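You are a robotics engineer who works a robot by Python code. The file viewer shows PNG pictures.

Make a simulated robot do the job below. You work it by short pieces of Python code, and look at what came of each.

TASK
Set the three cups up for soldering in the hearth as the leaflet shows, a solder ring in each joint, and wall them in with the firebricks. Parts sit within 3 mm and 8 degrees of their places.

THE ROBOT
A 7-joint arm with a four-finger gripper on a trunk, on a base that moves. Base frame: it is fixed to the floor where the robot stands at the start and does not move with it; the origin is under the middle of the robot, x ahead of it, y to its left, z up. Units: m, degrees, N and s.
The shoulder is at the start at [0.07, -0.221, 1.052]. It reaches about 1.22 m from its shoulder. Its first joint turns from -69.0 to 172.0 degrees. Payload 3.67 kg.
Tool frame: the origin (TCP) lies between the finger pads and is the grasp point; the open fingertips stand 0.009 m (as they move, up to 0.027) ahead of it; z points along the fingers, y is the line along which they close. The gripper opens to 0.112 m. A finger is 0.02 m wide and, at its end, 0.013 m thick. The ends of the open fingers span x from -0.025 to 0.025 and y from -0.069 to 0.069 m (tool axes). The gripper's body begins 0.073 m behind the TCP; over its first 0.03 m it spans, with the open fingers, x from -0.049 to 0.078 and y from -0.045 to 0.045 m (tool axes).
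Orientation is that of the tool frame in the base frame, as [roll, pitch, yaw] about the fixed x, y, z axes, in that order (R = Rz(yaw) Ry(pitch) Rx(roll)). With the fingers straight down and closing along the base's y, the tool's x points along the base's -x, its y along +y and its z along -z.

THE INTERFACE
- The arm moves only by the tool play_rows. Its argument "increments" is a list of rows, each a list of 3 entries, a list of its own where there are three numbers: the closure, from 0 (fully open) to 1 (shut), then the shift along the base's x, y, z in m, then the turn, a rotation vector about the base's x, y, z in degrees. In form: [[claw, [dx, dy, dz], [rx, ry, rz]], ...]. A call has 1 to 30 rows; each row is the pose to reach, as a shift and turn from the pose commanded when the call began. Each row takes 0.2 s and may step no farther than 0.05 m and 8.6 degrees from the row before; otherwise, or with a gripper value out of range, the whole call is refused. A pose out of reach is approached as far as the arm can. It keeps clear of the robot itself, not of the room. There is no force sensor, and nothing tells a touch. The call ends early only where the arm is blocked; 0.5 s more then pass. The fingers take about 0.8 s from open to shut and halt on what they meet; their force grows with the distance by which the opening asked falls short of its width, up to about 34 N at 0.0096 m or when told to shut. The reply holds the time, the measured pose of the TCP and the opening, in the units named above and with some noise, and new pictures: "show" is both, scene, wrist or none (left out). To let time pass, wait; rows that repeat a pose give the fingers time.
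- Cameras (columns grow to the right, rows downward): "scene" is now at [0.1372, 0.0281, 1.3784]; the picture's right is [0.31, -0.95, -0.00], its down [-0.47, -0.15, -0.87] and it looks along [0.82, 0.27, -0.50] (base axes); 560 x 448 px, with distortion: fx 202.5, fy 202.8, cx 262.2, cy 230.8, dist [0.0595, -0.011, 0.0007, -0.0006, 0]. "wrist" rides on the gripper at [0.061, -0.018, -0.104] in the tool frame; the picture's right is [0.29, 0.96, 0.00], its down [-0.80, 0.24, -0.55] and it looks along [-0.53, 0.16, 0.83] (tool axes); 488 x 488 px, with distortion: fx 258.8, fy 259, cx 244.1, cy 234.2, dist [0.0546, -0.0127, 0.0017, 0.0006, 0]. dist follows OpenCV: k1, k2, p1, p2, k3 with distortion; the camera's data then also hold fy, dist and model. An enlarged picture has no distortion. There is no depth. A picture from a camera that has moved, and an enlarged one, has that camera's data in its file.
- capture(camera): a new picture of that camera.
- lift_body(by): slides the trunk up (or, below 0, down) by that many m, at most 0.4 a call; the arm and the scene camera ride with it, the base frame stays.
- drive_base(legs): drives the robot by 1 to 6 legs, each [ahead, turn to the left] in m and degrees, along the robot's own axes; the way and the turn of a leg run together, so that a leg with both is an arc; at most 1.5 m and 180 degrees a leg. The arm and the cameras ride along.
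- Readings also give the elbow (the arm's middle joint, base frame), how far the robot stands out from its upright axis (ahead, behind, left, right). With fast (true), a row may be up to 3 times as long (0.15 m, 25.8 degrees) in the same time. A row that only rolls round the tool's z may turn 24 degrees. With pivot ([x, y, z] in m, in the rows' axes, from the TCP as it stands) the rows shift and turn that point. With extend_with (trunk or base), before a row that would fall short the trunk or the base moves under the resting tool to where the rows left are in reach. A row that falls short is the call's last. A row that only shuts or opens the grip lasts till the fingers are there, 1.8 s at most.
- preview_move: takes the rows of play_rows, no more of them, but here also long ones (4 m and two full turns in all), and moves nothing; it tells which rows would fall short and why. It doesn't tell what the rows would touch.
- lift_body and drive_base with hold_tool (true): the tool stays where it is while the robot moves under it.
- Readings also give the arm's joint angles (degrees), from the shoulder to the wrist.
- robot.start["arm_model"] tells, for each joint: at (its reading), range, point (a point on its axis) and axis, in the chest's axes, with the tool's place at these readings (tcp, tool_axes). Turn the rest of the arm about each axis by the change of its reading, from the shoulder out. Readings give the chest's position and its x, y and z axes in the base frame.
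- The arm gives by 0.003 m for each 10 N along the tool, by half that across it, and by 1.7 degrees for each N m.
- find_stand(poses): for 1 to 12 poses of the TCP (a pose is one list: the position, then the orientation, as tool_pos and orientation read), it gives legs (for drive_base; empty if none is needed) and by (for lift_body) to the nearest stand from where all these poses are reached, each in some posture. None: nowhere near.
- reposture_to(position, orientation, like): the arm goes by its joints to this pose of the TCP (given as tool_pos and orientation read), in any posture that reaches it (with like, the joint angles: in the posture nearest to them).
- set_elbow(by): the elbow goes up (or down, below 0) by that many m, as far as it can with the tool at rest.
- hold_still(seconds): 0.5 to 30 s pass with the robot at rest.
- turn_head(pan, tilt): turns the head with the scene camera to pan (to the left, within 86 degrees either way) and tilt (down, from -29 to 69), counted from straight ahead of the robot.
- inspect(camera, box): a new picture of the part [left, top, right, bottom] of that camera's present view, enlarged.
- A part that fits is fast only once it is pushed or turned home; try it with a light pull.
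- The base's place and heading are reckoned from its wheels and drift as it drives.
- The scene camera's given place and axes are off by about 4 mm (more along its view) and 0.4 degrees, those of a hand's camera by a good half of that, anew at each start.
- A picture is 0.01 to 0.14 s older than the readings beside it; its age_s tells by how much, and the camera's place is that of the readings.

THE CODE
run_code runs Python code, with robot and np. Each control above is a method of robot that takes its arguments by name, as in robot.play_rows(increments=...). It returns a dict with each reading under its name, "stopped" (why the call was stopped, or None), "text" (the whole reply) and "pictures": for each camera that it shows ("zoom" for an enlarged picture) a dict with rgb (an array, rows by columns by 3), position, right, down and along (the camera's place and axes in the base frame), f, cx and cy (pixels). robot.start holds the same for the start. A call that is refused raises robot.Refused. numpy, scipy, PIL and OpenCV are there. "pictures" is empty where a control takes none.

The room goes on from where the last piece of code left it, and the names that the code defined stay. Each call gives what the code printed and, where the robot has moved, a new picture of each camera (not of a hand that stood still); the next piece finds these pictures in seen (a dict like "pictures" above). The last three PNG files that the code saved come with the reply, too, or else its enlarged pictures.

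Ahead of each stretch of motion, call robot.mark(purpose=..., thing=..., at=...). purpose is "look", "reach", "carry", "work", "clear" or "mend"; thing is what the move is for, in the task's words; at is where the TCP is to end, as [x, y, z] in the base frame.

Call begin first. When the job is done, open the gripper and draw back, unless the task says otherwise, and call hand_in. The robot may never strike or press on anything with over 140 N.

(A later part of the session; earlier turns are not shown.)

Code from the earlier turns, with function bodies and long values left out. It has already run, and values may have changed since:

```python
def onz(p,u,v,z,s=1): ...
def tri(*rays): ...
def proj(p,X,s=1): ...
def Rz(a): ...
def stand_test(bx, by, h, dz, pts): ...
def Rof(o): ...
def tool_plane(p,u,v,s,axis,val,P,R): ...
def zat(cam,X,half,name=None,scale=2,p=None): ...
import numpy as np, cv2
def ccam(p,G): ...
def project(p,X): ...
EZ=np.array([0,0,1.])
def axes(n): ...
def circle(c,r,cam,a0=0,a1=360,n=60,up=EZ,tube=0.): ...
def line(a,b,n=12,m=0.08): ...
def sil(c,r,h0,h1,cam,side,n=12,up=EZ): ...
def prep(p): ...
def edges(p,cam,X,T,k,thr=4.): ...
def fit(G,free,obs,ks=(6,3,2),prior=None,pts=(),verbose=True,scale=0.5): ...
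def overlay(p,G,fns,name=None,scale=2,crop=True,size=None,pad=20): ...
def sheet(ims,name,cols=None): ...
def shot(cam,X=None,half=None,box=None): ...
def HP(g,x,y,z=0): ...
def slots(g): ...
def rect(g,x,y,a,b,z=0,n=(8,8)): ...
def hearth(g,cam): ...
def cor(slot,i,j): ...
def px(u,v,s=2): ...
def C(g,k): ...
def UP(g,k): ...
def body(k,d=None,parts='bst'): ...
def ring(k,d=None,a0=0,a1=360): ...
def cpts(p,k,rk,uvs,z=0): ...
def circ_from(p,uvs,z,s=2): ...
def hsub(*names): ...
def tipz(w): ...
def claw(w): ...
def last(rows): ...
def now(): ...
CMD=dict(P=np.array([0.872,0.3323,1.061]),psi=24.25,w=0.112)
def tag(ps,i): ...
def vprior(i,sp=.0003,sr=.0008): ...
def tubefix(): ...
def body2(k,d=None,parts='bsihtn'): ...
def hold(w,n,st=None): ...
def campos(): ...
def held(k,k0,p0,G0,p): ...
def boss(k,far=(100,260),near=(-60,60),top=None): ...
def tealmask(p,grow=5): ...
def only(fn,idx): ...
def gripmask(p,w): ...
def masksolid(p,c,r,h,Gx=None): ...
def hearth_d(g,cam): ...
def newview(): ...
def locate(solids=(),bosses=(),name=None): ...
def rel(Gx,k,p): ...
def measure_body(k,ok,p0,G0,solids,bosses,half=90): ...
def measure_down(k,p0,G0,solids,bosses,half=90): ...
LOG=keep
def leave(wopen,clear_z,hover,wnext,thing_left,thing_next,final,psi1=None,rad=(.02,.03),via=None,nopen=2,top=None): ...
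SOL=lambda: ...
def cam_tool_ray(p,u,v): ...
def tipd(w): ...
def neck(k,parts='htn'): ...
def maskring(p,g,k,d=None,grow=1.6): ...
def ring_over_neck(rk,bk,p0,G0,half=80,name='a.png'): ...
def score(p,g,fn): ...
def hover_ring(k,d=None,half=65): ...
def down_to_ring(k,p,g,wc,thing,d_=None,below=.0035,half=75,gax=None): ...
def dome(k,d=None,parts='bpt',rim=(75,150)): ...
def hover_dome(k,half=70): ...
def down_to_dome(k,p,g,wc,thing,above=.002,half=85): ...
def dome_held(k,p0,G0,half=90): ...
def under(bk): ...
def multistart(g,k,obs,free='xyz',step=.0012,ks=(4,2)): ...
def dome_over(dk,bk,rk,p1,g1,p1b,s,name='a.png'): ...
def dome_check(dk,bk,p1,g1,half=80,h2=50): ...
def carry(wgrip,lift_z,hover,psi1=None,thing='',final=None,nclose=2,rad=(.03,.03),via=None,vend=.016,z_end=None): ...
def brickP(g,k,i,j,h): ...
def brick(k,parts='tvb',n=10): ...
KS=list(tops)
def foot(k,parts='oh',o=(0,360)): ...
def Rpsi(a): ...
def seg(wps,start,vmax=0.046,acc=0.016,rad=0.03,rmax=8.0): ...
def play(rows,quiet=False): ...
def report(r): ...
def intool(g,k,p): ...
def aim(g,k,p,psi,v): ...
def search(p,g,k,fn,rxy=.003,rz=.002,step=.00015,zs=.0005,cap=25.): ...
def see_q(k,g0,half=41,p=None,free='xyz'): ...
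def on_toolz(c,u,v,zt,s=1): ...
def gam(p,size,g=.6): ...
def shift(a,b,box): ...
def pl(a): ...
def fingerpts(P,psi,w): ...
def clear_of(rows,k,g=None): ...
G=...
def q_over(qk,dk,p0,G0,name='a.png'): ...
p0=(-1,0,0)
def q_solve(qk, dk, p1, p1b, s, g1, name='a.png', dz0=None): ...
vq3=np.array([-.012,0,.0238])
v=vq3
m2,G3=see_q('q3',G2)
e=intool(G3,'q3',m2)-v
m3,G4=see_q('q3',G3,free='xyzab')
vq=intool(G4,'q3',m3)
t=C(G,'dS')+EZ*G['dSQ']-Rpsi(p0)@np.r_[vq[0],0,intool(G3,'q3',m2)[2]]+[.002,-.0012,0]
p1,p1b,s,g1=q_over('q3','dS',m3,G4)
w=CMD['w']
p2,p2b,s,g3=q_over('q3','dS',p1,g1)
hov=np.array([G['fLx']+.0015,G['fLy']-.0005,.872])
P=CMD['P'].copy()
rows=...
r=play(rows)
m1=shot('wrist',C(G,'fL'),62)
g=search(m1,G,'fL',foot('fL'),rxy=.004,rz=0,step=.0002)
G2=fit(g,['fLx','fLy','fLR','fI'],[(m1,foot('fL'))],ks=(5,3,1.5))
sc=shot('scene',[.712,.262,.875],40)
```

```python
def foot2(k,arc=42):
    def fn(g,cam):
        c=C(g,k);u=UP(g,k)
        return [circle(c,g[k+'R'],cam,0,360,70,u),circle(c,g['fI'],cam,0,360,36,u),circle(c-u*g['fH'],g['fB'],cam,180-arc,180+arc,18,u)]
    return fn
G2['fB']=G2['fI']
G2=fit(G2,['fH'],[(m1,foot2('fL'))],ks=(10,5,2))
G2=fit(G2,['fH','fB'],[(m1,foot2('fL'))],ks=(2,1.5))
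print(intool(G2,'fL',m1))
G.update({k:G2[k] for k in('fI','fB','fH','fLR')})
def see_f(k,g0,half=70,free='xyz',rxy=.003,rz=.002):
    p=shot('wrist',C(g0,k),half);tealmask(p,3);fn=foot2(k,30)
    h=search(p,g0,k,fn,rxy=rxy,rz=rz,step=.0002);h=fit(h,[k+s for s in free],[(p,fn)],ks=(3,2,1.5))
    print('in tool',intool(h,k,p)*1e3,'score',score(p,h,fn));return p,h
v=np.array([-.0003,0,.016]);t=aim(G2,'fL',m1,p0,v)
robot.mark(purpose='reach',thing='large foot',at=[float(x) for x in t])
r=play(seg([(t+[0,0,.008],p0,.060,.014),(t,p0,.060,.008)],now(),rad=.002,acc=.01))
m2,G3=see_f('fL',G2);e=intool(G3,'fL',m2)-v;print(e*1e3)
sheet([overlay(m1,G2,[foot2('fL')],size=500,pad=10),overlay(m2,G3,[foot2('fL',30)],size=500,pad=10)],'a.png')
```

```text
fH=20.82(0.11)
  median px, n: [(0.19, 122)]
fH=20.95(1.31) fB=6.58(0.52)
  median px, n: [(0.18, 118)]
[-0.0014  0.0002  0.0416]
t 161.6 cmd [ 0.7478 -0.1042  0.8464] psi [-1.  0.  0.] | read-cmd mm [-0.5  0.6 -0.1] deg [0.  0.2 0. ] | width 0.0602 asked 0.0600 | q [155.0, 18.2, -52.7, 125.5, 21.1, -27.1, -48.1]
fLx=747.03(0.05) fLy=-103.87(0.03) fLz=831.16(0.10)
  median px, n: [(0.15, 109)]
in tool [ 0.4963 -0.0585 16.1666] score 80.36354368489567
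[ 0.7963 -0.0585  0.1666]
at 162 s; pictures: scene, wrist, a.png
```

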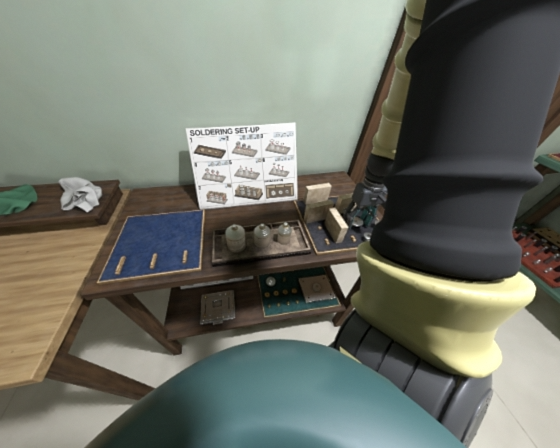

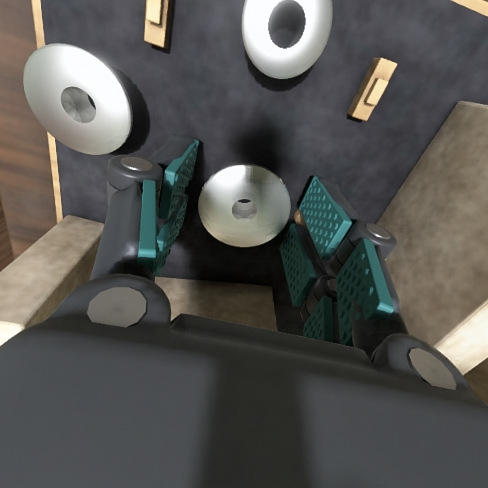

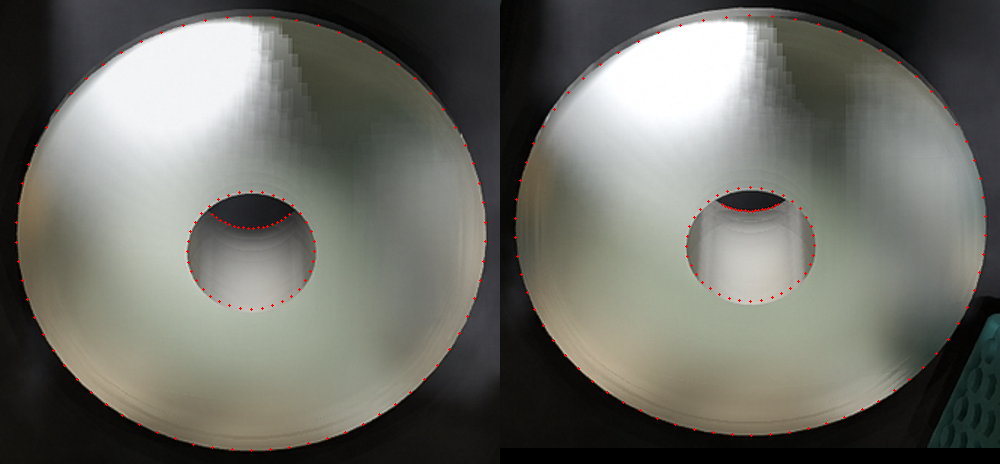

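```python
for dk in('dL','dM','dS'): G=fit(G,[dk+'x',dk+'y'],[(sc,dome(dk,parts='pt'))],ks=(3,1.5))
def f_over(fk,dk,p0_,G0,half=72,name='a.png'):
    p=shot('wrist',CMD['P']+Rpsi(CMD['psi'])@[0,0,.018],half);tealmask(p,3);fn=foot2(fk,25)
    g={**G,**held(fk,fk,p0_,G0,p)}
    g=fit(g,[fk+s for s in 'xy'],[(p,fn)],ks=(6,3),verbose=0)
    g=fit(g,[fk+s for s in 'xyzab'],[(p,fn)],ks=(3,2,1.5));print('foot in tool',intool(g,fk,p)*1e3)
    B=C(g,fk)-UP(g,fk)*g['fH']
    # head camera: dome by its base and spigot, foot by flange, hole and stem
    s=shot('scene',C(G,dk)+[0,0,.035],22);tealmask(s,2)
    bk='b'+dk[1]
    h=fit({**G,fk+'a':g[fk+'a'],fk+'b':g[fk+'b']},[dk+'x',dk+'y'],[(s,dome(dk,parts='b'))],ks=(2,1.5),verbose=0)
    for a in 'xyz': h[fk+a]=g[fk+a]
    h[fk+'z']=CMD['P'][2]-intool(g,fk,p)[2]+.0003
    h=search(s,h,fk,foot(fk,o=(90,270)),rxy=.003,rz=0);h=fit(h,[fk+'x',fk+'y'],[(s,foot(fk,o=(90,270)))],ks=(3,1.5),verbose=0)
    ds=C(G,dk)+EZ*G[dk+'Q']-(C(h,fk)-UP(h,fk)*h['fH']);print('scene: spigot top - foot bottom',ds*1e3,' dome base now vs stored',(C(h,dk)-C(G,dk))*1e3)
    # wrist: the body and dome edges that show past the flange
    pb=shot('wrist',C(G,dk)+[-.02,0,-.01],52);gripmask(pb,G[fk+'R']*2);masksolid(pb,C(g,fk)-[0,0,.003],g[fk+'R']+.0005,.003,g)
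    off=B+ds-EZ*G[dk+'Q']-C(G,dk);q=dict(g);q.update(ox=off[0],oy=off[1],oz=off[2])
    fo=lambda g_,cam:[circle(C(G,dk)+C(g_,'o'),G[dk+'R'],cam,-45,45,30),circle(C(G,bk)+C(g_,'o'),G[bk+'R'],cam,-45,45,30)]
    q=search(pb,q,'o',fo,rxy=.0012,rz=0);q=fit(q,['ox','oy'],[(pb,fo)],ks=(3,1.5),verbose=0)
    d=C(G,dk)+C(q,'o')+EZ*G[dk+'Q']-B;print('wrist (same dz):',d*1e3)
    sheet([overlay(p,g,[fn],size=420,pad=10),overlay(pb,q,[fo],size=420,crop=False),overlay(s,h,[foot(fk,'ohs'),dome(dk,parts='bpz')],size=560,pad=15)],name)
    return p,g,d,ds
t=C(G,'dL')+EZ*(G['dLQ']+G['fH'])-Rpsi(p0)@np.array([0,0,.016])+[.0016,-.001,0]
r=carry(.041,.978,t+[0,0,.004],thing='large foot to the spigot of the large cup',final=t-[0,0,.008],nclose=3,rad=(.05,.01))
p1,g1,d,ds=f_over('fL','dL',m2,G3)
```

```text
dLx=712.93(0.21) dLy=342.63(0.12)
  median px, n: [(0.21, 30)]
dMx=708.51(0.21) dMy=256.56(0.13)
  median px, n: [(0.15, 26)]
dSx=709.51(0.21) dSy=179.86(0.13)
  median px, n: [(0.12, 29)]
t 166.3 cmd [0.7145 0.3416 0.9567] psi [-1.  0.  0.] | read-cmd mm [-0.8  1.5  0.3] deg [ 0. -0.  0.] | width 0.0456 asked 0.0410 | q [165.9, -13.4, -7.9, 131.7, 24.4, -38.3, 1.1]
fLx=712.68(0.08) fLy=343.35(0.04) fLz=940.91(0.18) fLa=0.82(2.80) fLb=-7.57(4.66)
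  median px, n: [(0.28, 98)]
foot in tool [ 0.6469 -0.2405 16.4159]
scene: spigot top - foot bottom [ 0.8986 -0.7691 -3.8847]  dome base now vs stored [ 0.7295 -0.0973  0.    ]
wrist (same dz): [ 1.0603 -0.631  -3.8847]
at 166 s; pictures: scene, wrist, a.png
```

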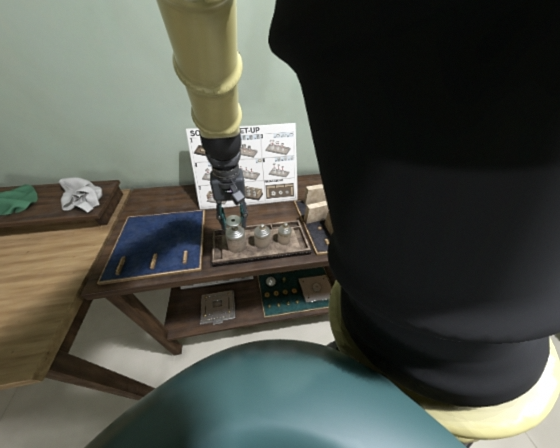

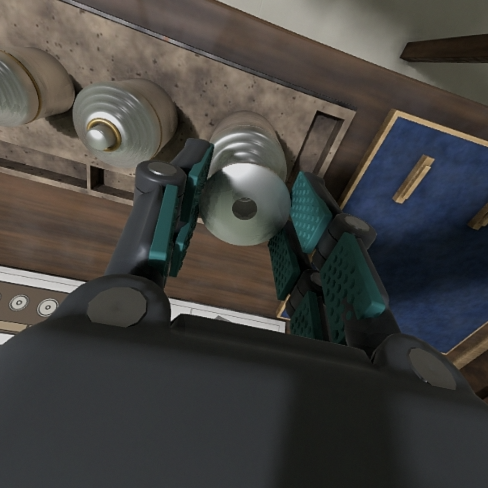

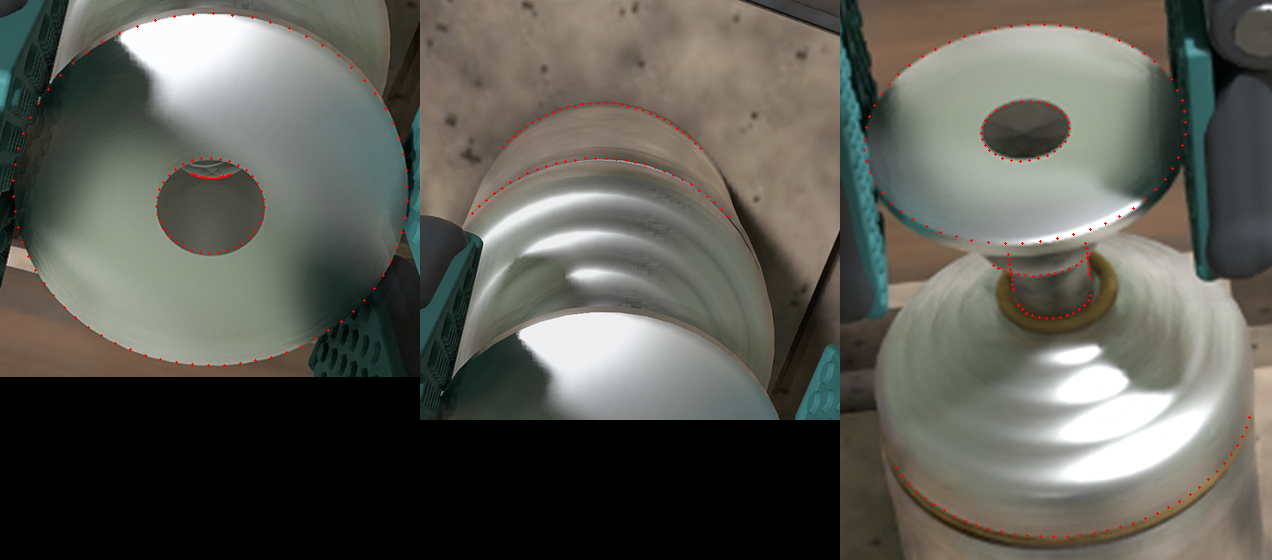

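```python
P=CMD['P'].copy();w=CMD['w']
r=play(seg([(P+[.001,-.0003,-.0027],p0,w,.003)],now(),acc=.004))
p1,g1,d,ds=f_over('fL','dL',p1,g1)
```

```text
t 166.9 cmd [0.7155 0.3413 0.954 ] psi [-1.  0.  0.] | read-cmd mm [-0.9  2.   0.5] deg [ 0. -0.  0.] | width 0.0456 asked 0.0410 | q [165.6, -13.3, -7.9, 131.7, 24.4, -38.0, 1.0]
fLx=713.99(0.08) fLy=343.44(0.04) fLz=939.36(0.18) fLa=-0.10(2.98) fLb=-6.06(4.93)
  median px, n: [(0.34, 99)]
foot in tool [ 0.5316 -0.4539 16.3706]
scene: spigot top - foot bottom [ 0.2413 -0.3028 -1.2298]  dome base now vs stored [ 0.6614 -0.2487  0.    ]
wrist (same dz): [ 0.6535 -0.3413 -1.2298]
at 167 s; pictures: scene, wrist, a.png
```

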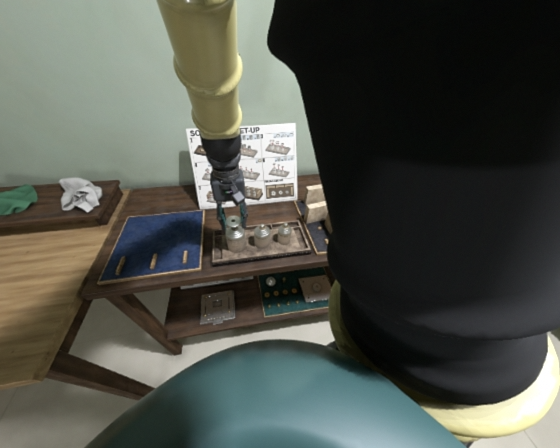

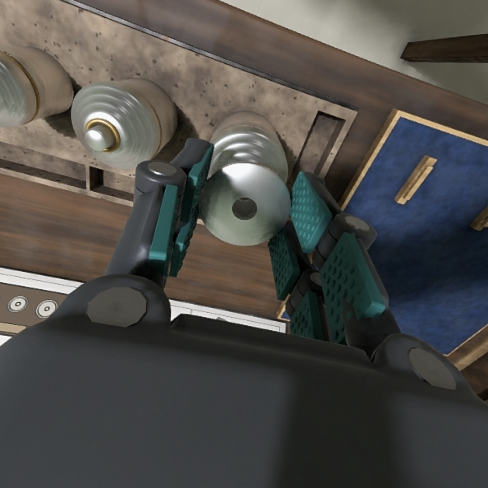

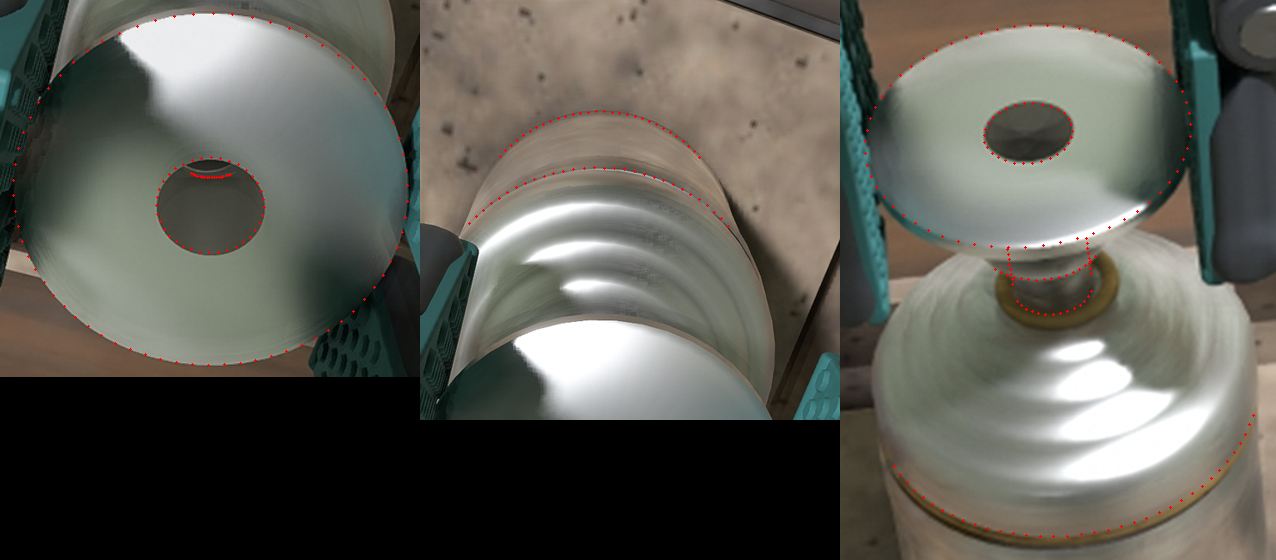

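```python
P=CMD['P'].copy();w=CMD['w']
r=play(seg([(P+[.0003,-.0001,-.001],p0,w,.002),(P+[.0003,-.0001,-.004],p0,w,.002),(P+[.0003,-.0001,-.0100],p0,w,.004)],now(),acc=.004,rad=.0004))
p1,g1,d,ds=f_over('fL','dL',p1,g1)
```

```text
t 168.2 cmd [0.7158 0.3412 0.944 ] psi [-1.  0.  0.] | read-cmd mm [-0.5 -0.5  1.6] deg [ 0. -0.  0.] | width 0.0456 asked 0.0410 | q [164.6, -12.9, -7.7, 132.0, 24.6, -36.5, 0.8]
fLx=713.73(0.08) fLy=342.85(0.05) fLz=929.02(0.19) fLa=0.70(3.37) fLb=-8.26(5.45)
  median px, n: [(0.45, 98)]
foot in tool [ 0.497  -0.1377 16.3035]
scene: spigot top - foot bottom [-0.1364  0.1186  8.7028]  dome base now vs stored [ 0.464  -0.0946  0.    ]
wrist (same dz): [0.4607 0.0726 8.7028]
at 168 s; pictures: scene, wrist, a.png
```

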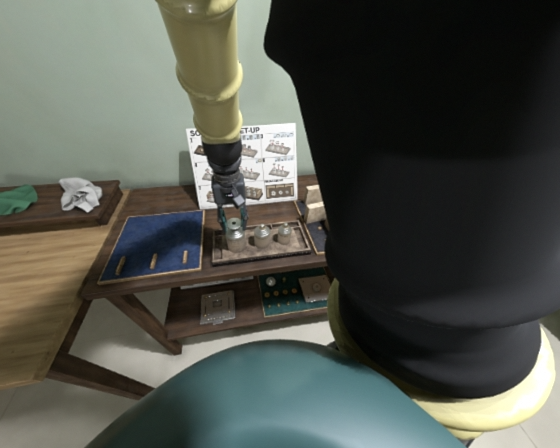

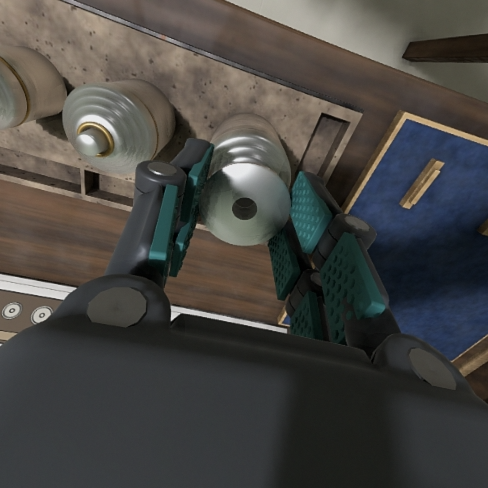

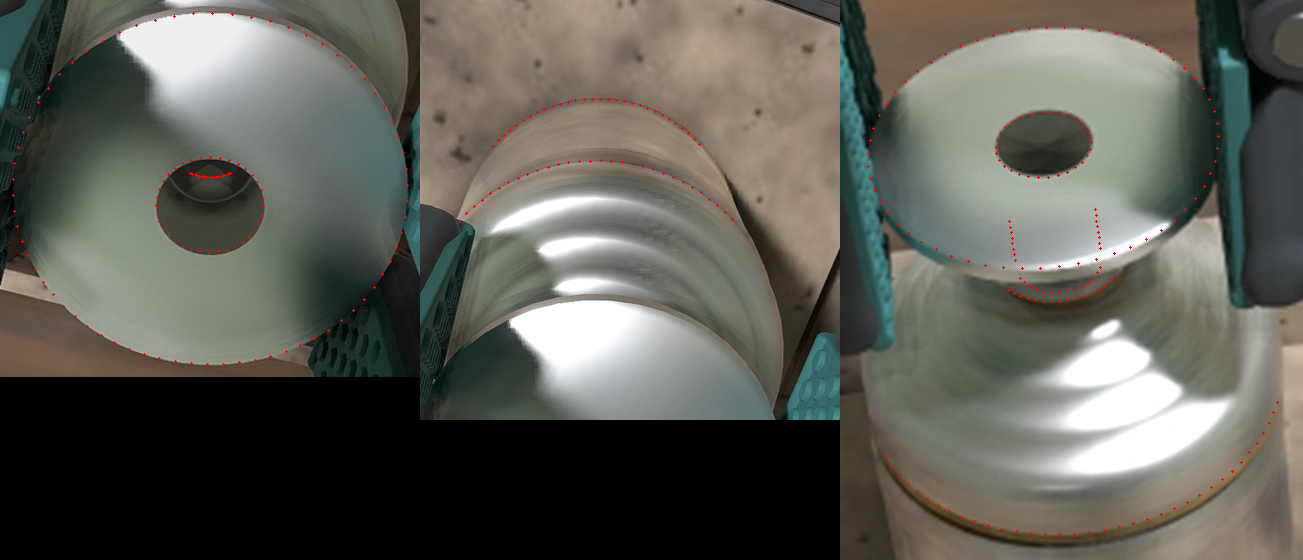

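```python
def to_foot(fk,wopen,wnext,clear_z,label,left):
    hov=np.array([G[fk+'x']+.0022,G[fk+'y'],.872]);P=CMD['P'].copy()
    robot.mark(purpose='reach',thing=label+' (after letting go of '+left+')',at=[float(hov[0]),float(hov[1]),.846])
    rows=hold(wopen,2)+seg([(P+[0,0,.010],p0,wopen,.015),(np.r_[P[:2],clear_z],p0,wopen),(np.r_[hov[:2],.945],p0,wnext),(hov+[0,0,.008],p0,wnext,.03),(hov,p0,wnext,.008)],(P,p0,wopen),rad=[.003,.01,.035,.001])
    cl=[clear_of(rows,k) for k in KS];print('brick clearance',cl);assert min(cl)>8
    return play(rows)
G['fMR']=.0199;G['fKR']=.0159
r=to_foot('fM',.058,.052,.98,'medium foot','the large foot')
m1,G2=see_f('fM',G,56,rxy=.004)
sc=shot('scene',[.712,.29,.885],36)
sheet([overlay(m1,G2,[foot2('fM',30)],size=445,crop=False),sc],'a.png')
```

```text
brick clearance [np.float64(160.6), np.float64(66.1), np.float64(46.4), np.float64(75.2), np.float64(44.5)]
t 172.6 cmd [ 0.7195 -0.1821  0.872 ] psi [-1.  0.  0.] | read-cmd mm [-0.7 -0.1 -0.1] deg [0.  0.1 0. ] | width 0.052 asked 0.0520 | q [156.5, 19.6, -62.5, 122.6, 23.6, -31.7, -58.8]
fMx=719.07(0.06) fMy=-181.47(0.03) fMz=830.88(0.13)
  median px, n: [(0.23, 118)]
in tool [-0.443  -0.0439 40.5501] score 76.31978257009497
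at 173 s; pictures: scene, wrist, a.png
```

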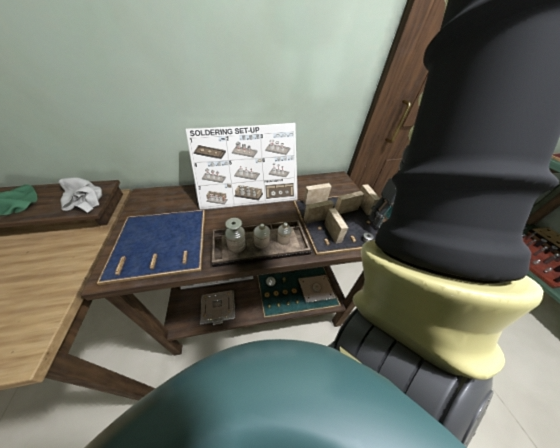

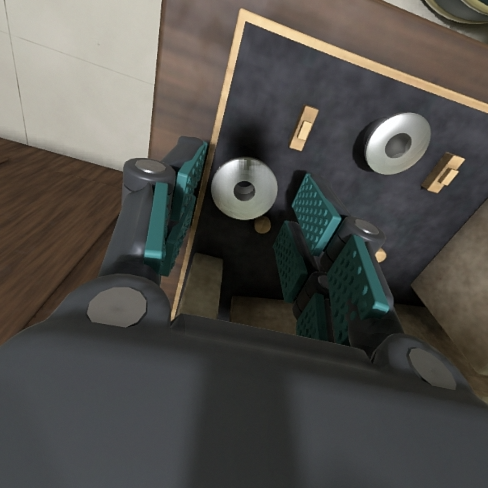

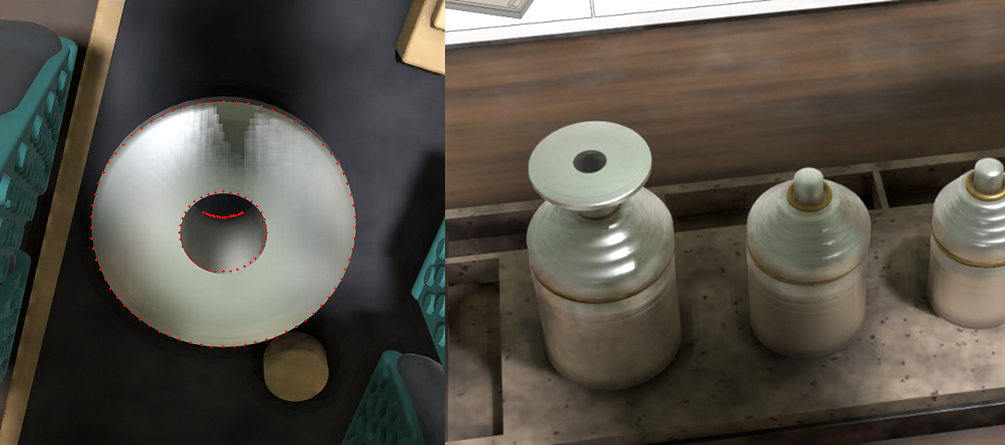

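```python
G['dMz']-=.0008;G['dSz']-=.0004
for dk in('dM','dS'): G=fit(G,[dk+'x',dk+'y'],[(sc,dome(dk,parts='pt'))],ks=(3,1.5))
def pick_foot(fk,m1,G2,label,half):
    v=np.array([0,0,.016]);t=aim(G2,fk,m1,p0,v);w=CMD['w']
    robot.mark(purpose='reach',thing=label,at=[float(x) for x in t])
    play(seg([(t+[0,0,.008],p0,w,.014),(t,p0,w,.008)],now(),rad=.002,acc=.01))
    m2,G3=see_f(fk,G2,half);e=intool(G3,fk,m2)-v;print(e*1e3)
    assert np.abs(e[:2]).max()<.0015 and abs(e[2])<.0015
    return m2,G3
m2,G3=pick_foot('fM',m1,G2,'medium foot',62)
t=np.array([.7126,.2552,G['dMz']+G['dMQ']+G['fH']+intool(G3,'fM',m2)[2]])
r=carry(.033,.972,t+[0,0,.0035],thing='medium foot to the spigot of the medium cup',final=t-[0,0,.008],nclose=3,rad=(.05,.01))
p1,g1,d,ds=f_over('fM','dM',m2,G3,62)
```

```text
dMx=709.30(0.19) dMy=256.58(0.11)
  median px, n: [(0.14, 28)]
dSx=709.91(0.19) dSy=179.94(0.13)
  median px, n: [(0.08, 24)]
t 173.7 cmd [ 0.7199 -0.1822  0.8474] psi [-1.  0.  0.] | read-cmd mm [-1.5  1.3 -0.2] deg [0.  0.1 0. ] | width 0.052 asked 0.0520 | q [155.8, 22.0, -61.4, 122.8, 23.8, -28.9, -59.0]
fMx=719.47(0.06) fMy=-180.71(0.03) fMz=830.99(0.11)
  median px, n: [(0.15, 110)]
in tool [-0.8505 -0.2777 16.5351] score 80.69338694438649
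[-0.8505 -0.2777  0.5351]
t 178.1 cmd [0.7126 0.2552 0.9489] psi [-1.  0.  0.] | read-cmd mm [-1.6  0.3  0.5] deg [0.  0.1 0. ] | width 0.0365 asked 0.0330 | q [164.6, -13.6, -19.4, 135.6, 29.5, -37.7, -14.8]
fMx=711.23(0.08) fMy=256.55(0.05) fMz=931.60(0.17) fMa=-2.76(2.33) fMb=1.94(4.60)
  median px, n: [(0.13, 80)]
foot in tool [-0.4106 -0.3246 17.0253]
scene: spigot top - foot bottom [-0.4457 -0.4221 -3.3098]  dome base now vs stored [ 0.1062 -0.3969  0.    ]
wrist (same dz): [-0.1134 -0.761  -3.3098]
at 178 s; pictures: scene, wrist, a.png
```

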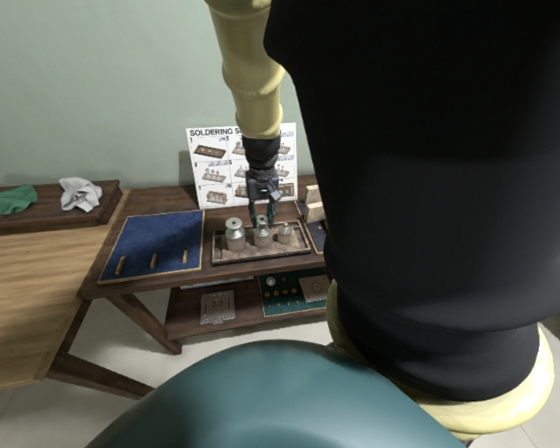

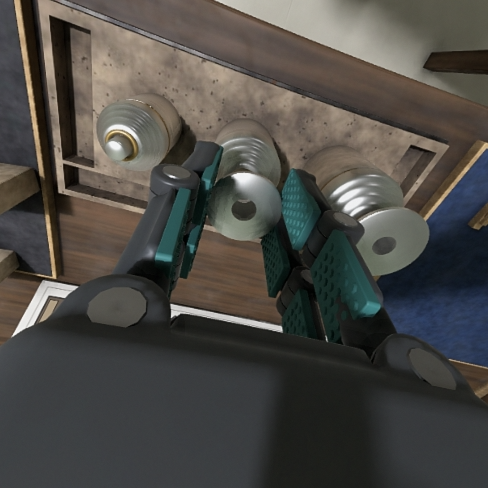

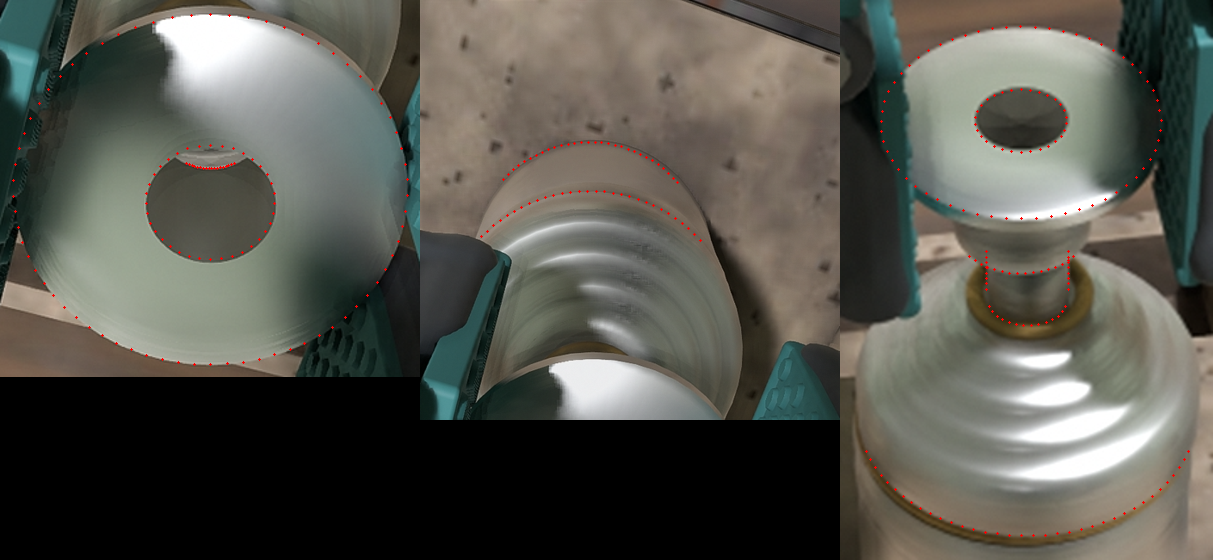

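```python
P=CMD['P'].copy();w=CMD['w'];c=np.array([-.0002,-.0004,0])
r=play(seg([(P+c+[0,0,-.002],p0,w,.003),(P+c+[0,0,-.006],p0,w,.002),(P+c+[0,0,-.0121],p0,w,.004)],now(),acc=.004,rad=.0006))
p1,g1,d,ds=f_over('fM','dM',p1,g1,62)
```

```text
t 179.5 cmd [0.7124 0.2548 0.9368] psi [-1.  0.  0.] | read-cmd mm [-0.7  0.9  2. ] deg [0.  0.1 0. ] | width 0.0365 asked 0.0330 | q [163.6, -12.8, -18.9, 136.0, 30.0, -35.9, -15.1]
fMx=710.46(0.09) fMy=256.94(0.05) fMz=921.27(0.20) fMa=9.71(3.00) fMb=0.51(5.75)
  median px, n: [(0.49, 87)]
foot in tool [-0.0292 -0.146  16.6569]
scene: spigot top - foot bottom [-0.355  -0.1861  8.4208]  dome base now vs stored [ 0.5055 -0.437   0.    ]
wrist (same dz): [ 0.366  -0.5757  8.4208]
at 180 s; pictures: scene, wrist, a.png
```

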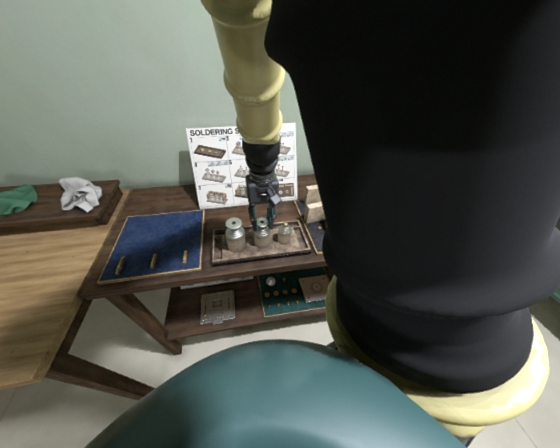

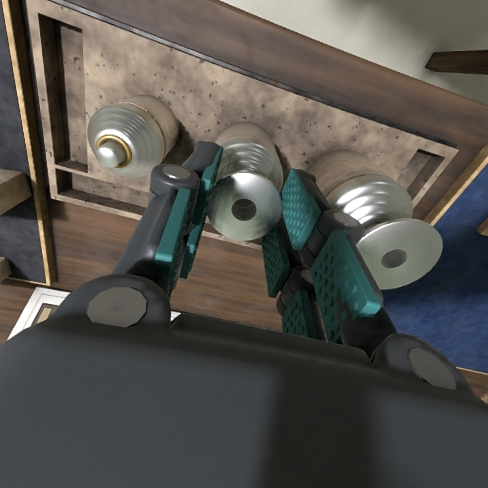

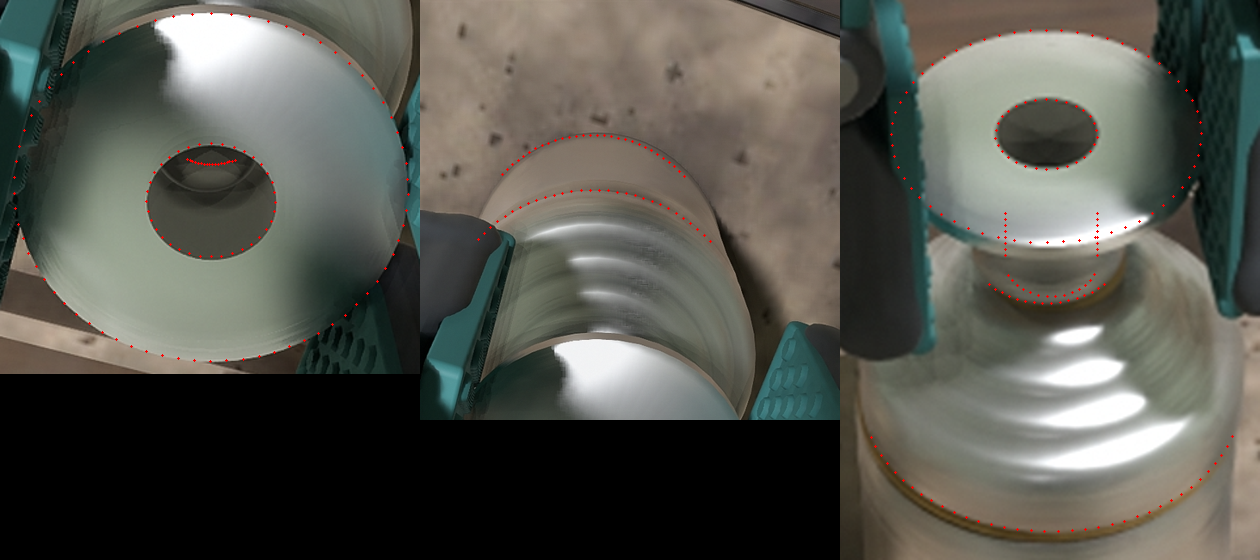

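```python
r=to_foot('fK',.048,.044,.972,'small foot','the medium foot')
m1,G2=see_f('fK',G,48,rxy=.004)
sc=shot('scene',[.712,.25,.885],36)
sheet([overlay(m1,G2,[foot2('fK',30)],size=445,crop=False),sc],'a.png')
```

```text
brick clearance [np.float64(185.9), np.float64(83.5), np.float64(39.7), np.float64(112.1), np.float64(94.3)]
t 183.3 cmd [ 0.6722 -0.1099  0.872 ] psi [-1.  0.  0.] | read-cmd mm [-1.2 -0.2  0.6] deg [ 0.2  0.1 -0. ] | width 0.044 asked 0.0440 | q [157.5, 13.2, -60.6, 133.4, 29.9, -27.5, -62.4]
fKx=671.33(0.06) fKy=-109.06(0.03) fKz=831.02(0.14)
  median px, n: [(0.17, 95)]
in tool [-0.6999 -0.134  41.0062] score 66.26452721775158
at 183 s; pictures: scene, wrist, a.png
```

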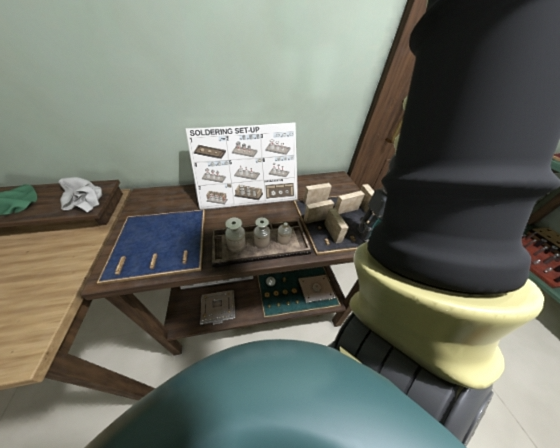

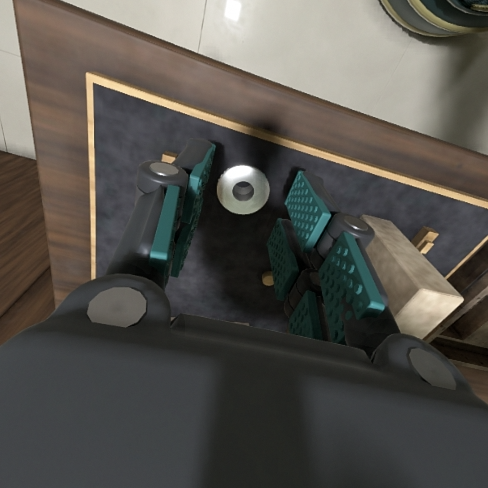

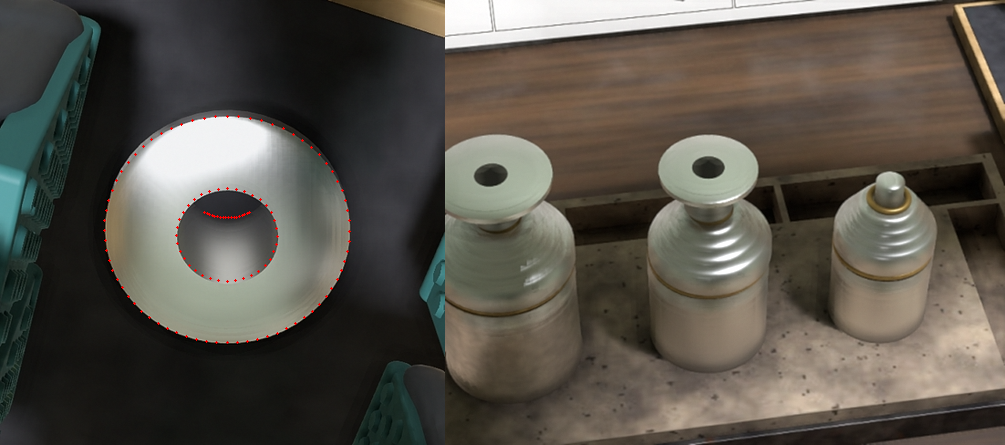

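```python
G=fit(G,['dSx','dSy'],[(sc,dome('dS',parts='pt'))],ks=(3,1.5))
m2,G3=pick_foot('fK',m1,G2,'small foot',54)
t=np.array([G['dSx']+.0027,.1782,G['dSz']+G['dSQ']+G['fH']+intool(G3,'fK',m2)[2]])
r=carry(.025,.964,t+[0,0,.0035],thing='small foot to the spigot of the small cup',final=t-[0,0,.008],nclose=3,rad=(.04,.01))
p1,g1,d,ds=f_over('fK','dS',m2,G3,54)
```

```text
dSx=709.87(0.19) dSy=179.79(0.12)
  median px, n: [(0.1, 28)]
t 184.5 cmd [ 0.6729 -0.1101  0.847 ] psi [-1.  0.  0.] | read-cmd mm [-0.8 -0.   0. ] deg [ 0.2  0.1 -0. ] | width 0.044 asked 0.0440 | q [156.4, 16.1, -59.1, 133.4, 31.4, -24.2, -63.6]
fKx=671.52(0.06) fKy=-109.22(0.02) fKz=830.77(0.11)
  median px, n: [(0.17, 106)]
in tool [ 0.8037 -0.4161 15.6602] score 80.10968651824058
[ 0.8037 -0.4161 -0.3398]
t 188.4 cmd [0.7126 0.1782 0.9399] psi [-1.  0.  0.] | read-cmd mm [-1.3  1.4  0.5] deg [ 0.2  0.1 -0. ] | width 0.0294 asked 0.0250 | q [160.5, -13.6, -31.2, 137.4, 36.2, -38.0, -31.7]
fKx=709.71(0.08) fKy=180.38(0.04) fKz=923.79(0.16) fKa=-0.02(2.07) fKb=-6.80(4.43)
  median px, n: [(0.16, 84)]
foot in tool [ 0.022  -0.0011 16.4371]
scene: spigot top - foot bottom [ 0.5812 -0.5775 -3.0237]  dome base now vs stored [ 0.0324 -0.5733  0.    ]
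wrist (same dz): [ 0.421  -0.5663 -3.0237]
at 188 s; pictures: scene, wrist, a.png
```

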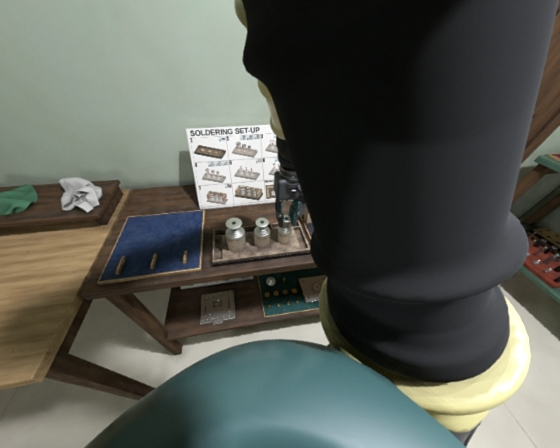

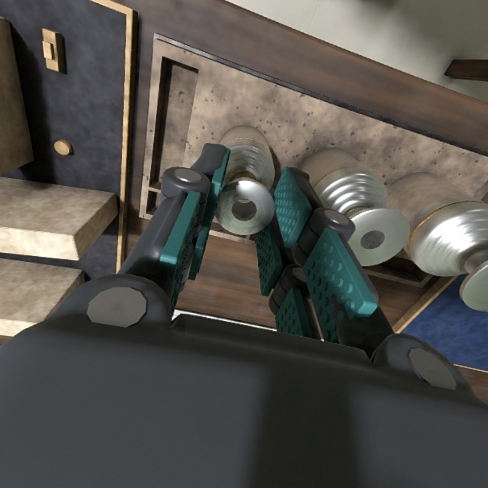

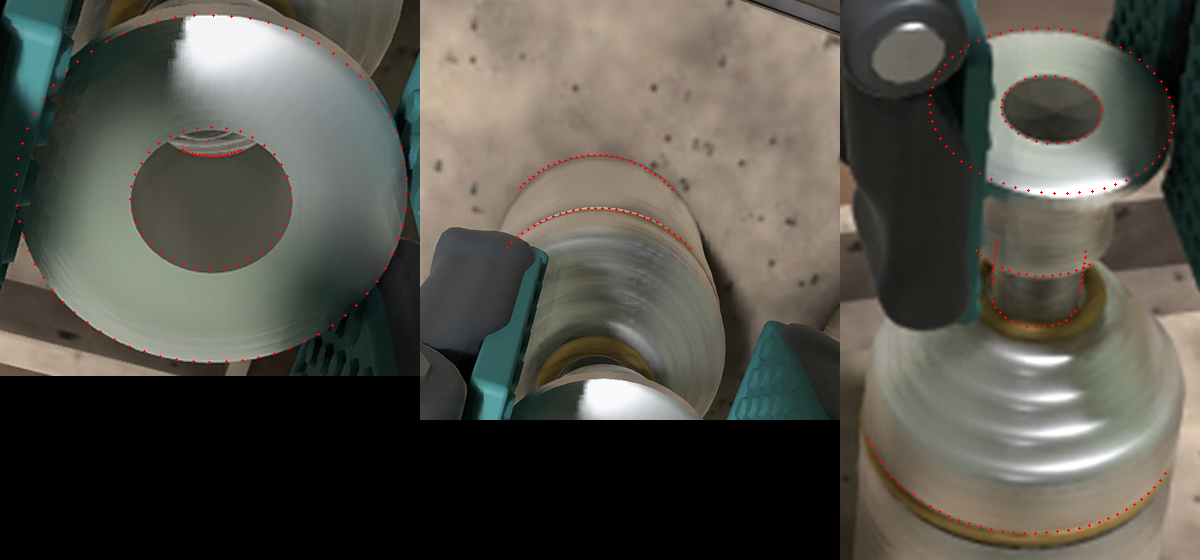

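```python
P=CMD['P'].copy();w=CMD['w'];c=np.array([.0005,-.0004,0])
r=play(seg([(P+c+[0,0,-.0018],p0,w,.003),(P+c+[0,0,-.006],p0,w,.002),(P+c+[0,0,-.0118],p0,w,.004)],now(),acc=.004,rad=.0006))
p1,g1,d,ds=f_over('fK','dS',p1,g1,54)
```

```text
t 189.7 cmd [0.7131 0.1778 0.9281] psi [-1.  0.  0.] | read-cmd mm [-1.3  0.4  0.8] deg [ 0.2  0.1 -0. ] | width 0.0294 asked 0.0250 | q [159.7, -12.5, -30.8, 137.5, 36.6, -36.4, -32.1]
fKx=712.20(0.11) fKy=179.43(0.05) fKz=913.41(0.22) fKa=4.98(4.07) fKb=-5.81(5.51)
  median px, n: [(0.21, 69)]
foot in tool [ 0.2296  0.0424 16.3144]
scene: spigot top - foot bottom [-1.0283  0.9862  8.6536]  dome base now vs stored [ 0.0799 -0.5946  0.    ]
wrist (same dz): [-0.6858  0.792   8.6536]
at 190 s; pictures: scene, wrist, a.png
```

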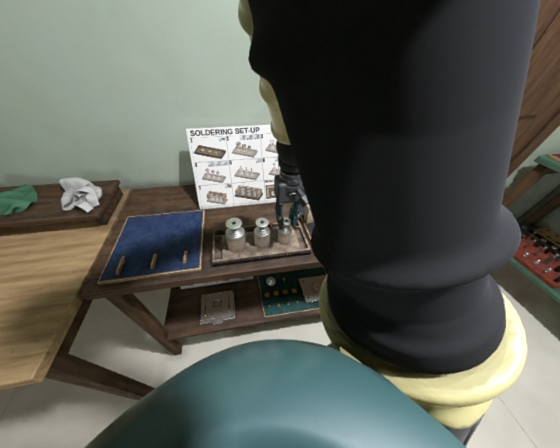

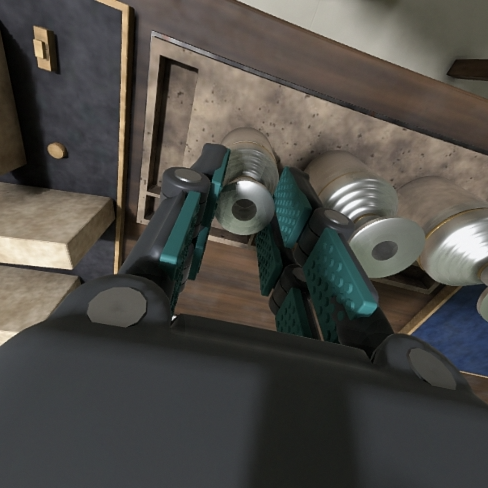

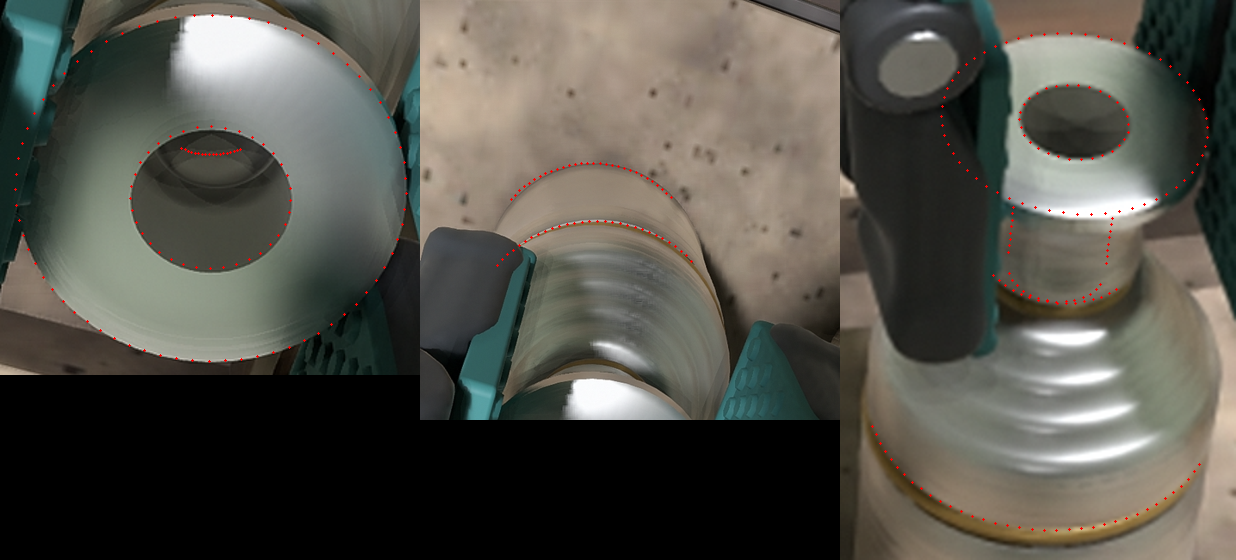

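```python
G.update(k3x=.7248,k3y=-.0083)
hov=np.array([G['k3x']+.001,G['k3y']-.0005,.926]);P=CMD['P'].copy();pk=(np.degrees(G['k3t']),0,0)
robot.mark(purpose='reach',thing='first firebrick (after letting go of the small foot)',at=[hov[0],hov[1],.889])
rows=hold(.040,2)+seg([(P+[0,0,.010],p0,.040,.015),(np.r_[P[:2],.962],p0,.040),(np.r_[hov[:2],.955],pk,.040),(hov+[0,0,.006],pk,.040,.02),(hov,pk,.040,.008)],(P,p0,.040),rad=[.003,.01,.014,.001])
r=play(rows)
m1=shot('wrist',box=[130,90,370,330]);gripmask(m1,.040)
sc=shot('scene',[.712,.262,.875],44)
sheet([overlay(m1,G,[brick('k3')],size=700,crop=False),sc],'a.png')
```

```text
t 192.6 cmd [ 0.7258 -0.0088  0.926 ] psi [-0.2325  0.      0.    ] | read-cmd mm [-1.2  1.6  1.3] deg [ 0.    0.1  -0.27] | width 0.0396 asked 0.0400 | q [159.4, 3.2, -49.3, 132.3, 24.8, -34.2, -44.2]
at 193 s; pictures: scene, wrist, a.png
```

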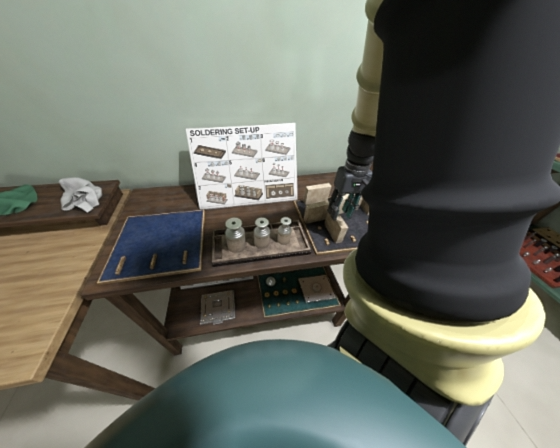

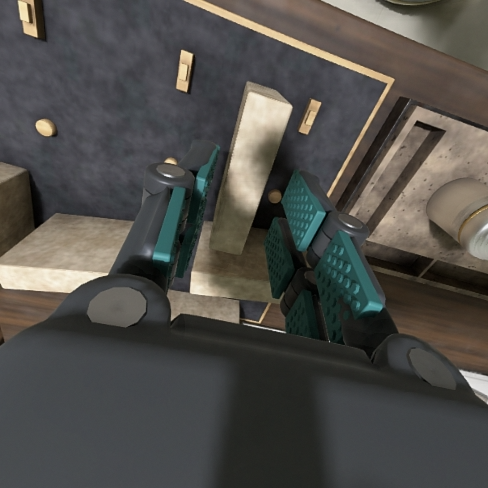

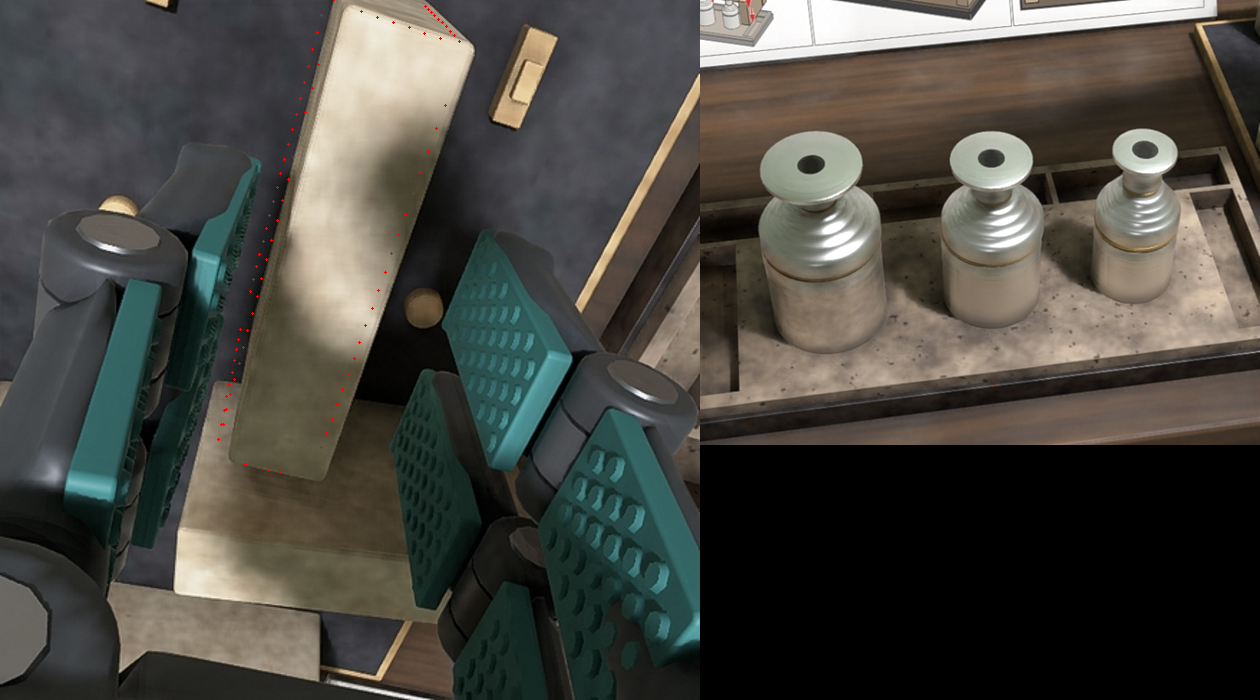

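```python
def brick_s(k,n=10,inner=False):
    def fn(g,cam):
        cs=[(-1,-1),(1,-1),(1,1),(-1,1)];B=[brickP(g,k,i,j,0) for i,j in cs];T=[brickP(g,k,i,j,1) for i,j in cs];c=C(g,k)
        cp=cam.get('vis_from',cam['position']);c0=c;vis=[]
        for a in range(4):
            m=(B[a]+B[(a+1)%4])/2;vis.append(VIS[k][a] if k in VIS else (cp-m)@(m-c)>0)
        o=[]
        for a in range(4):
            b=(a+1)%4;nn=n*2 if a%2==0 else n;m=.05 if a%2==0 else .15
            if vis[a]: o.append(line(B[a],B[b],nn,m))
            if not vis[a] or inner: o.append(line(T[a],T[b],nn,m))
            if vis[a]!=vis[a-1]: o.append(line(B[a],T[a],n,.1))
        return o
    return fn
VIS={}
def freeze(k,g,p):
    VIS.pop(k,None);cp=ccam(p,g)['position'];B=[brickP(g,k,i,j,0) for i,j in[(-1,-1),(1,-1),(1,1),(-1,1)]]
    VIS[k]=[bool((cp-(B[a]+B[(a+1)%4])/2)@((B[a]+B[(a+1)%4])/2-C(g,k))>0) for a in range(4)]
def see_k(k,g0,free='xyt',rxy=.004,box=(120,60,370,310),w=None,ks=(5,3,1.5)):
    p=shot('wrist',box=list(box));gripmask(p,w or LOG[-1][1]['gripper_width']);freeze(k,g0,p);fn=brick_s(k)
    h=search(p,g0,k,fn,rxy=rxy,rz=0,step=.00025) if rxy else g0
    h=fit(h,[k+s for s in free],[(p,fn)],ks=ks)
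    u=Rpsi(CMD['psi']).T@np.array([np.cos(h[k+'t']),np.sin(h[k+'t']),0])
    print('base in tool',intool(h,k,p)*1e3,'yaw to tool deg %.2f'%np.degrees(np.arctan(u[1]/u[0])),'score',score(p,h,fn));return p,h
G['k3z']=.8093
m1,G2=see_k('k3',G)
G2b=fit(G2,['k3x','k3y','k3t','kL','kW','kH'],[(m1,brick_s('k3'))],ks=(2,1.5))
overlay(m1,G2b,[brick_s('k3')],'a.png',size=700,pad=15)
```

```text
k3x=724.59(0.09) k3y=-5.87(0.06) k3t=9.97(2.13)
  median px, n: [(0.15, 69)]
base in tool [ -0.3052   0.2272 117.1281] yaw to tool deg -0.80 score 47.35751409012049
k3x=722.75(0.70) k3y=-6.38(0.19) k3t=10.13(2.14) kL=48.36(0.63) kW=11.40(0.18) kH=78.79(1.71)
  median px, n: [(0.08, 69)]
at 193 s; pictures: a.png
```

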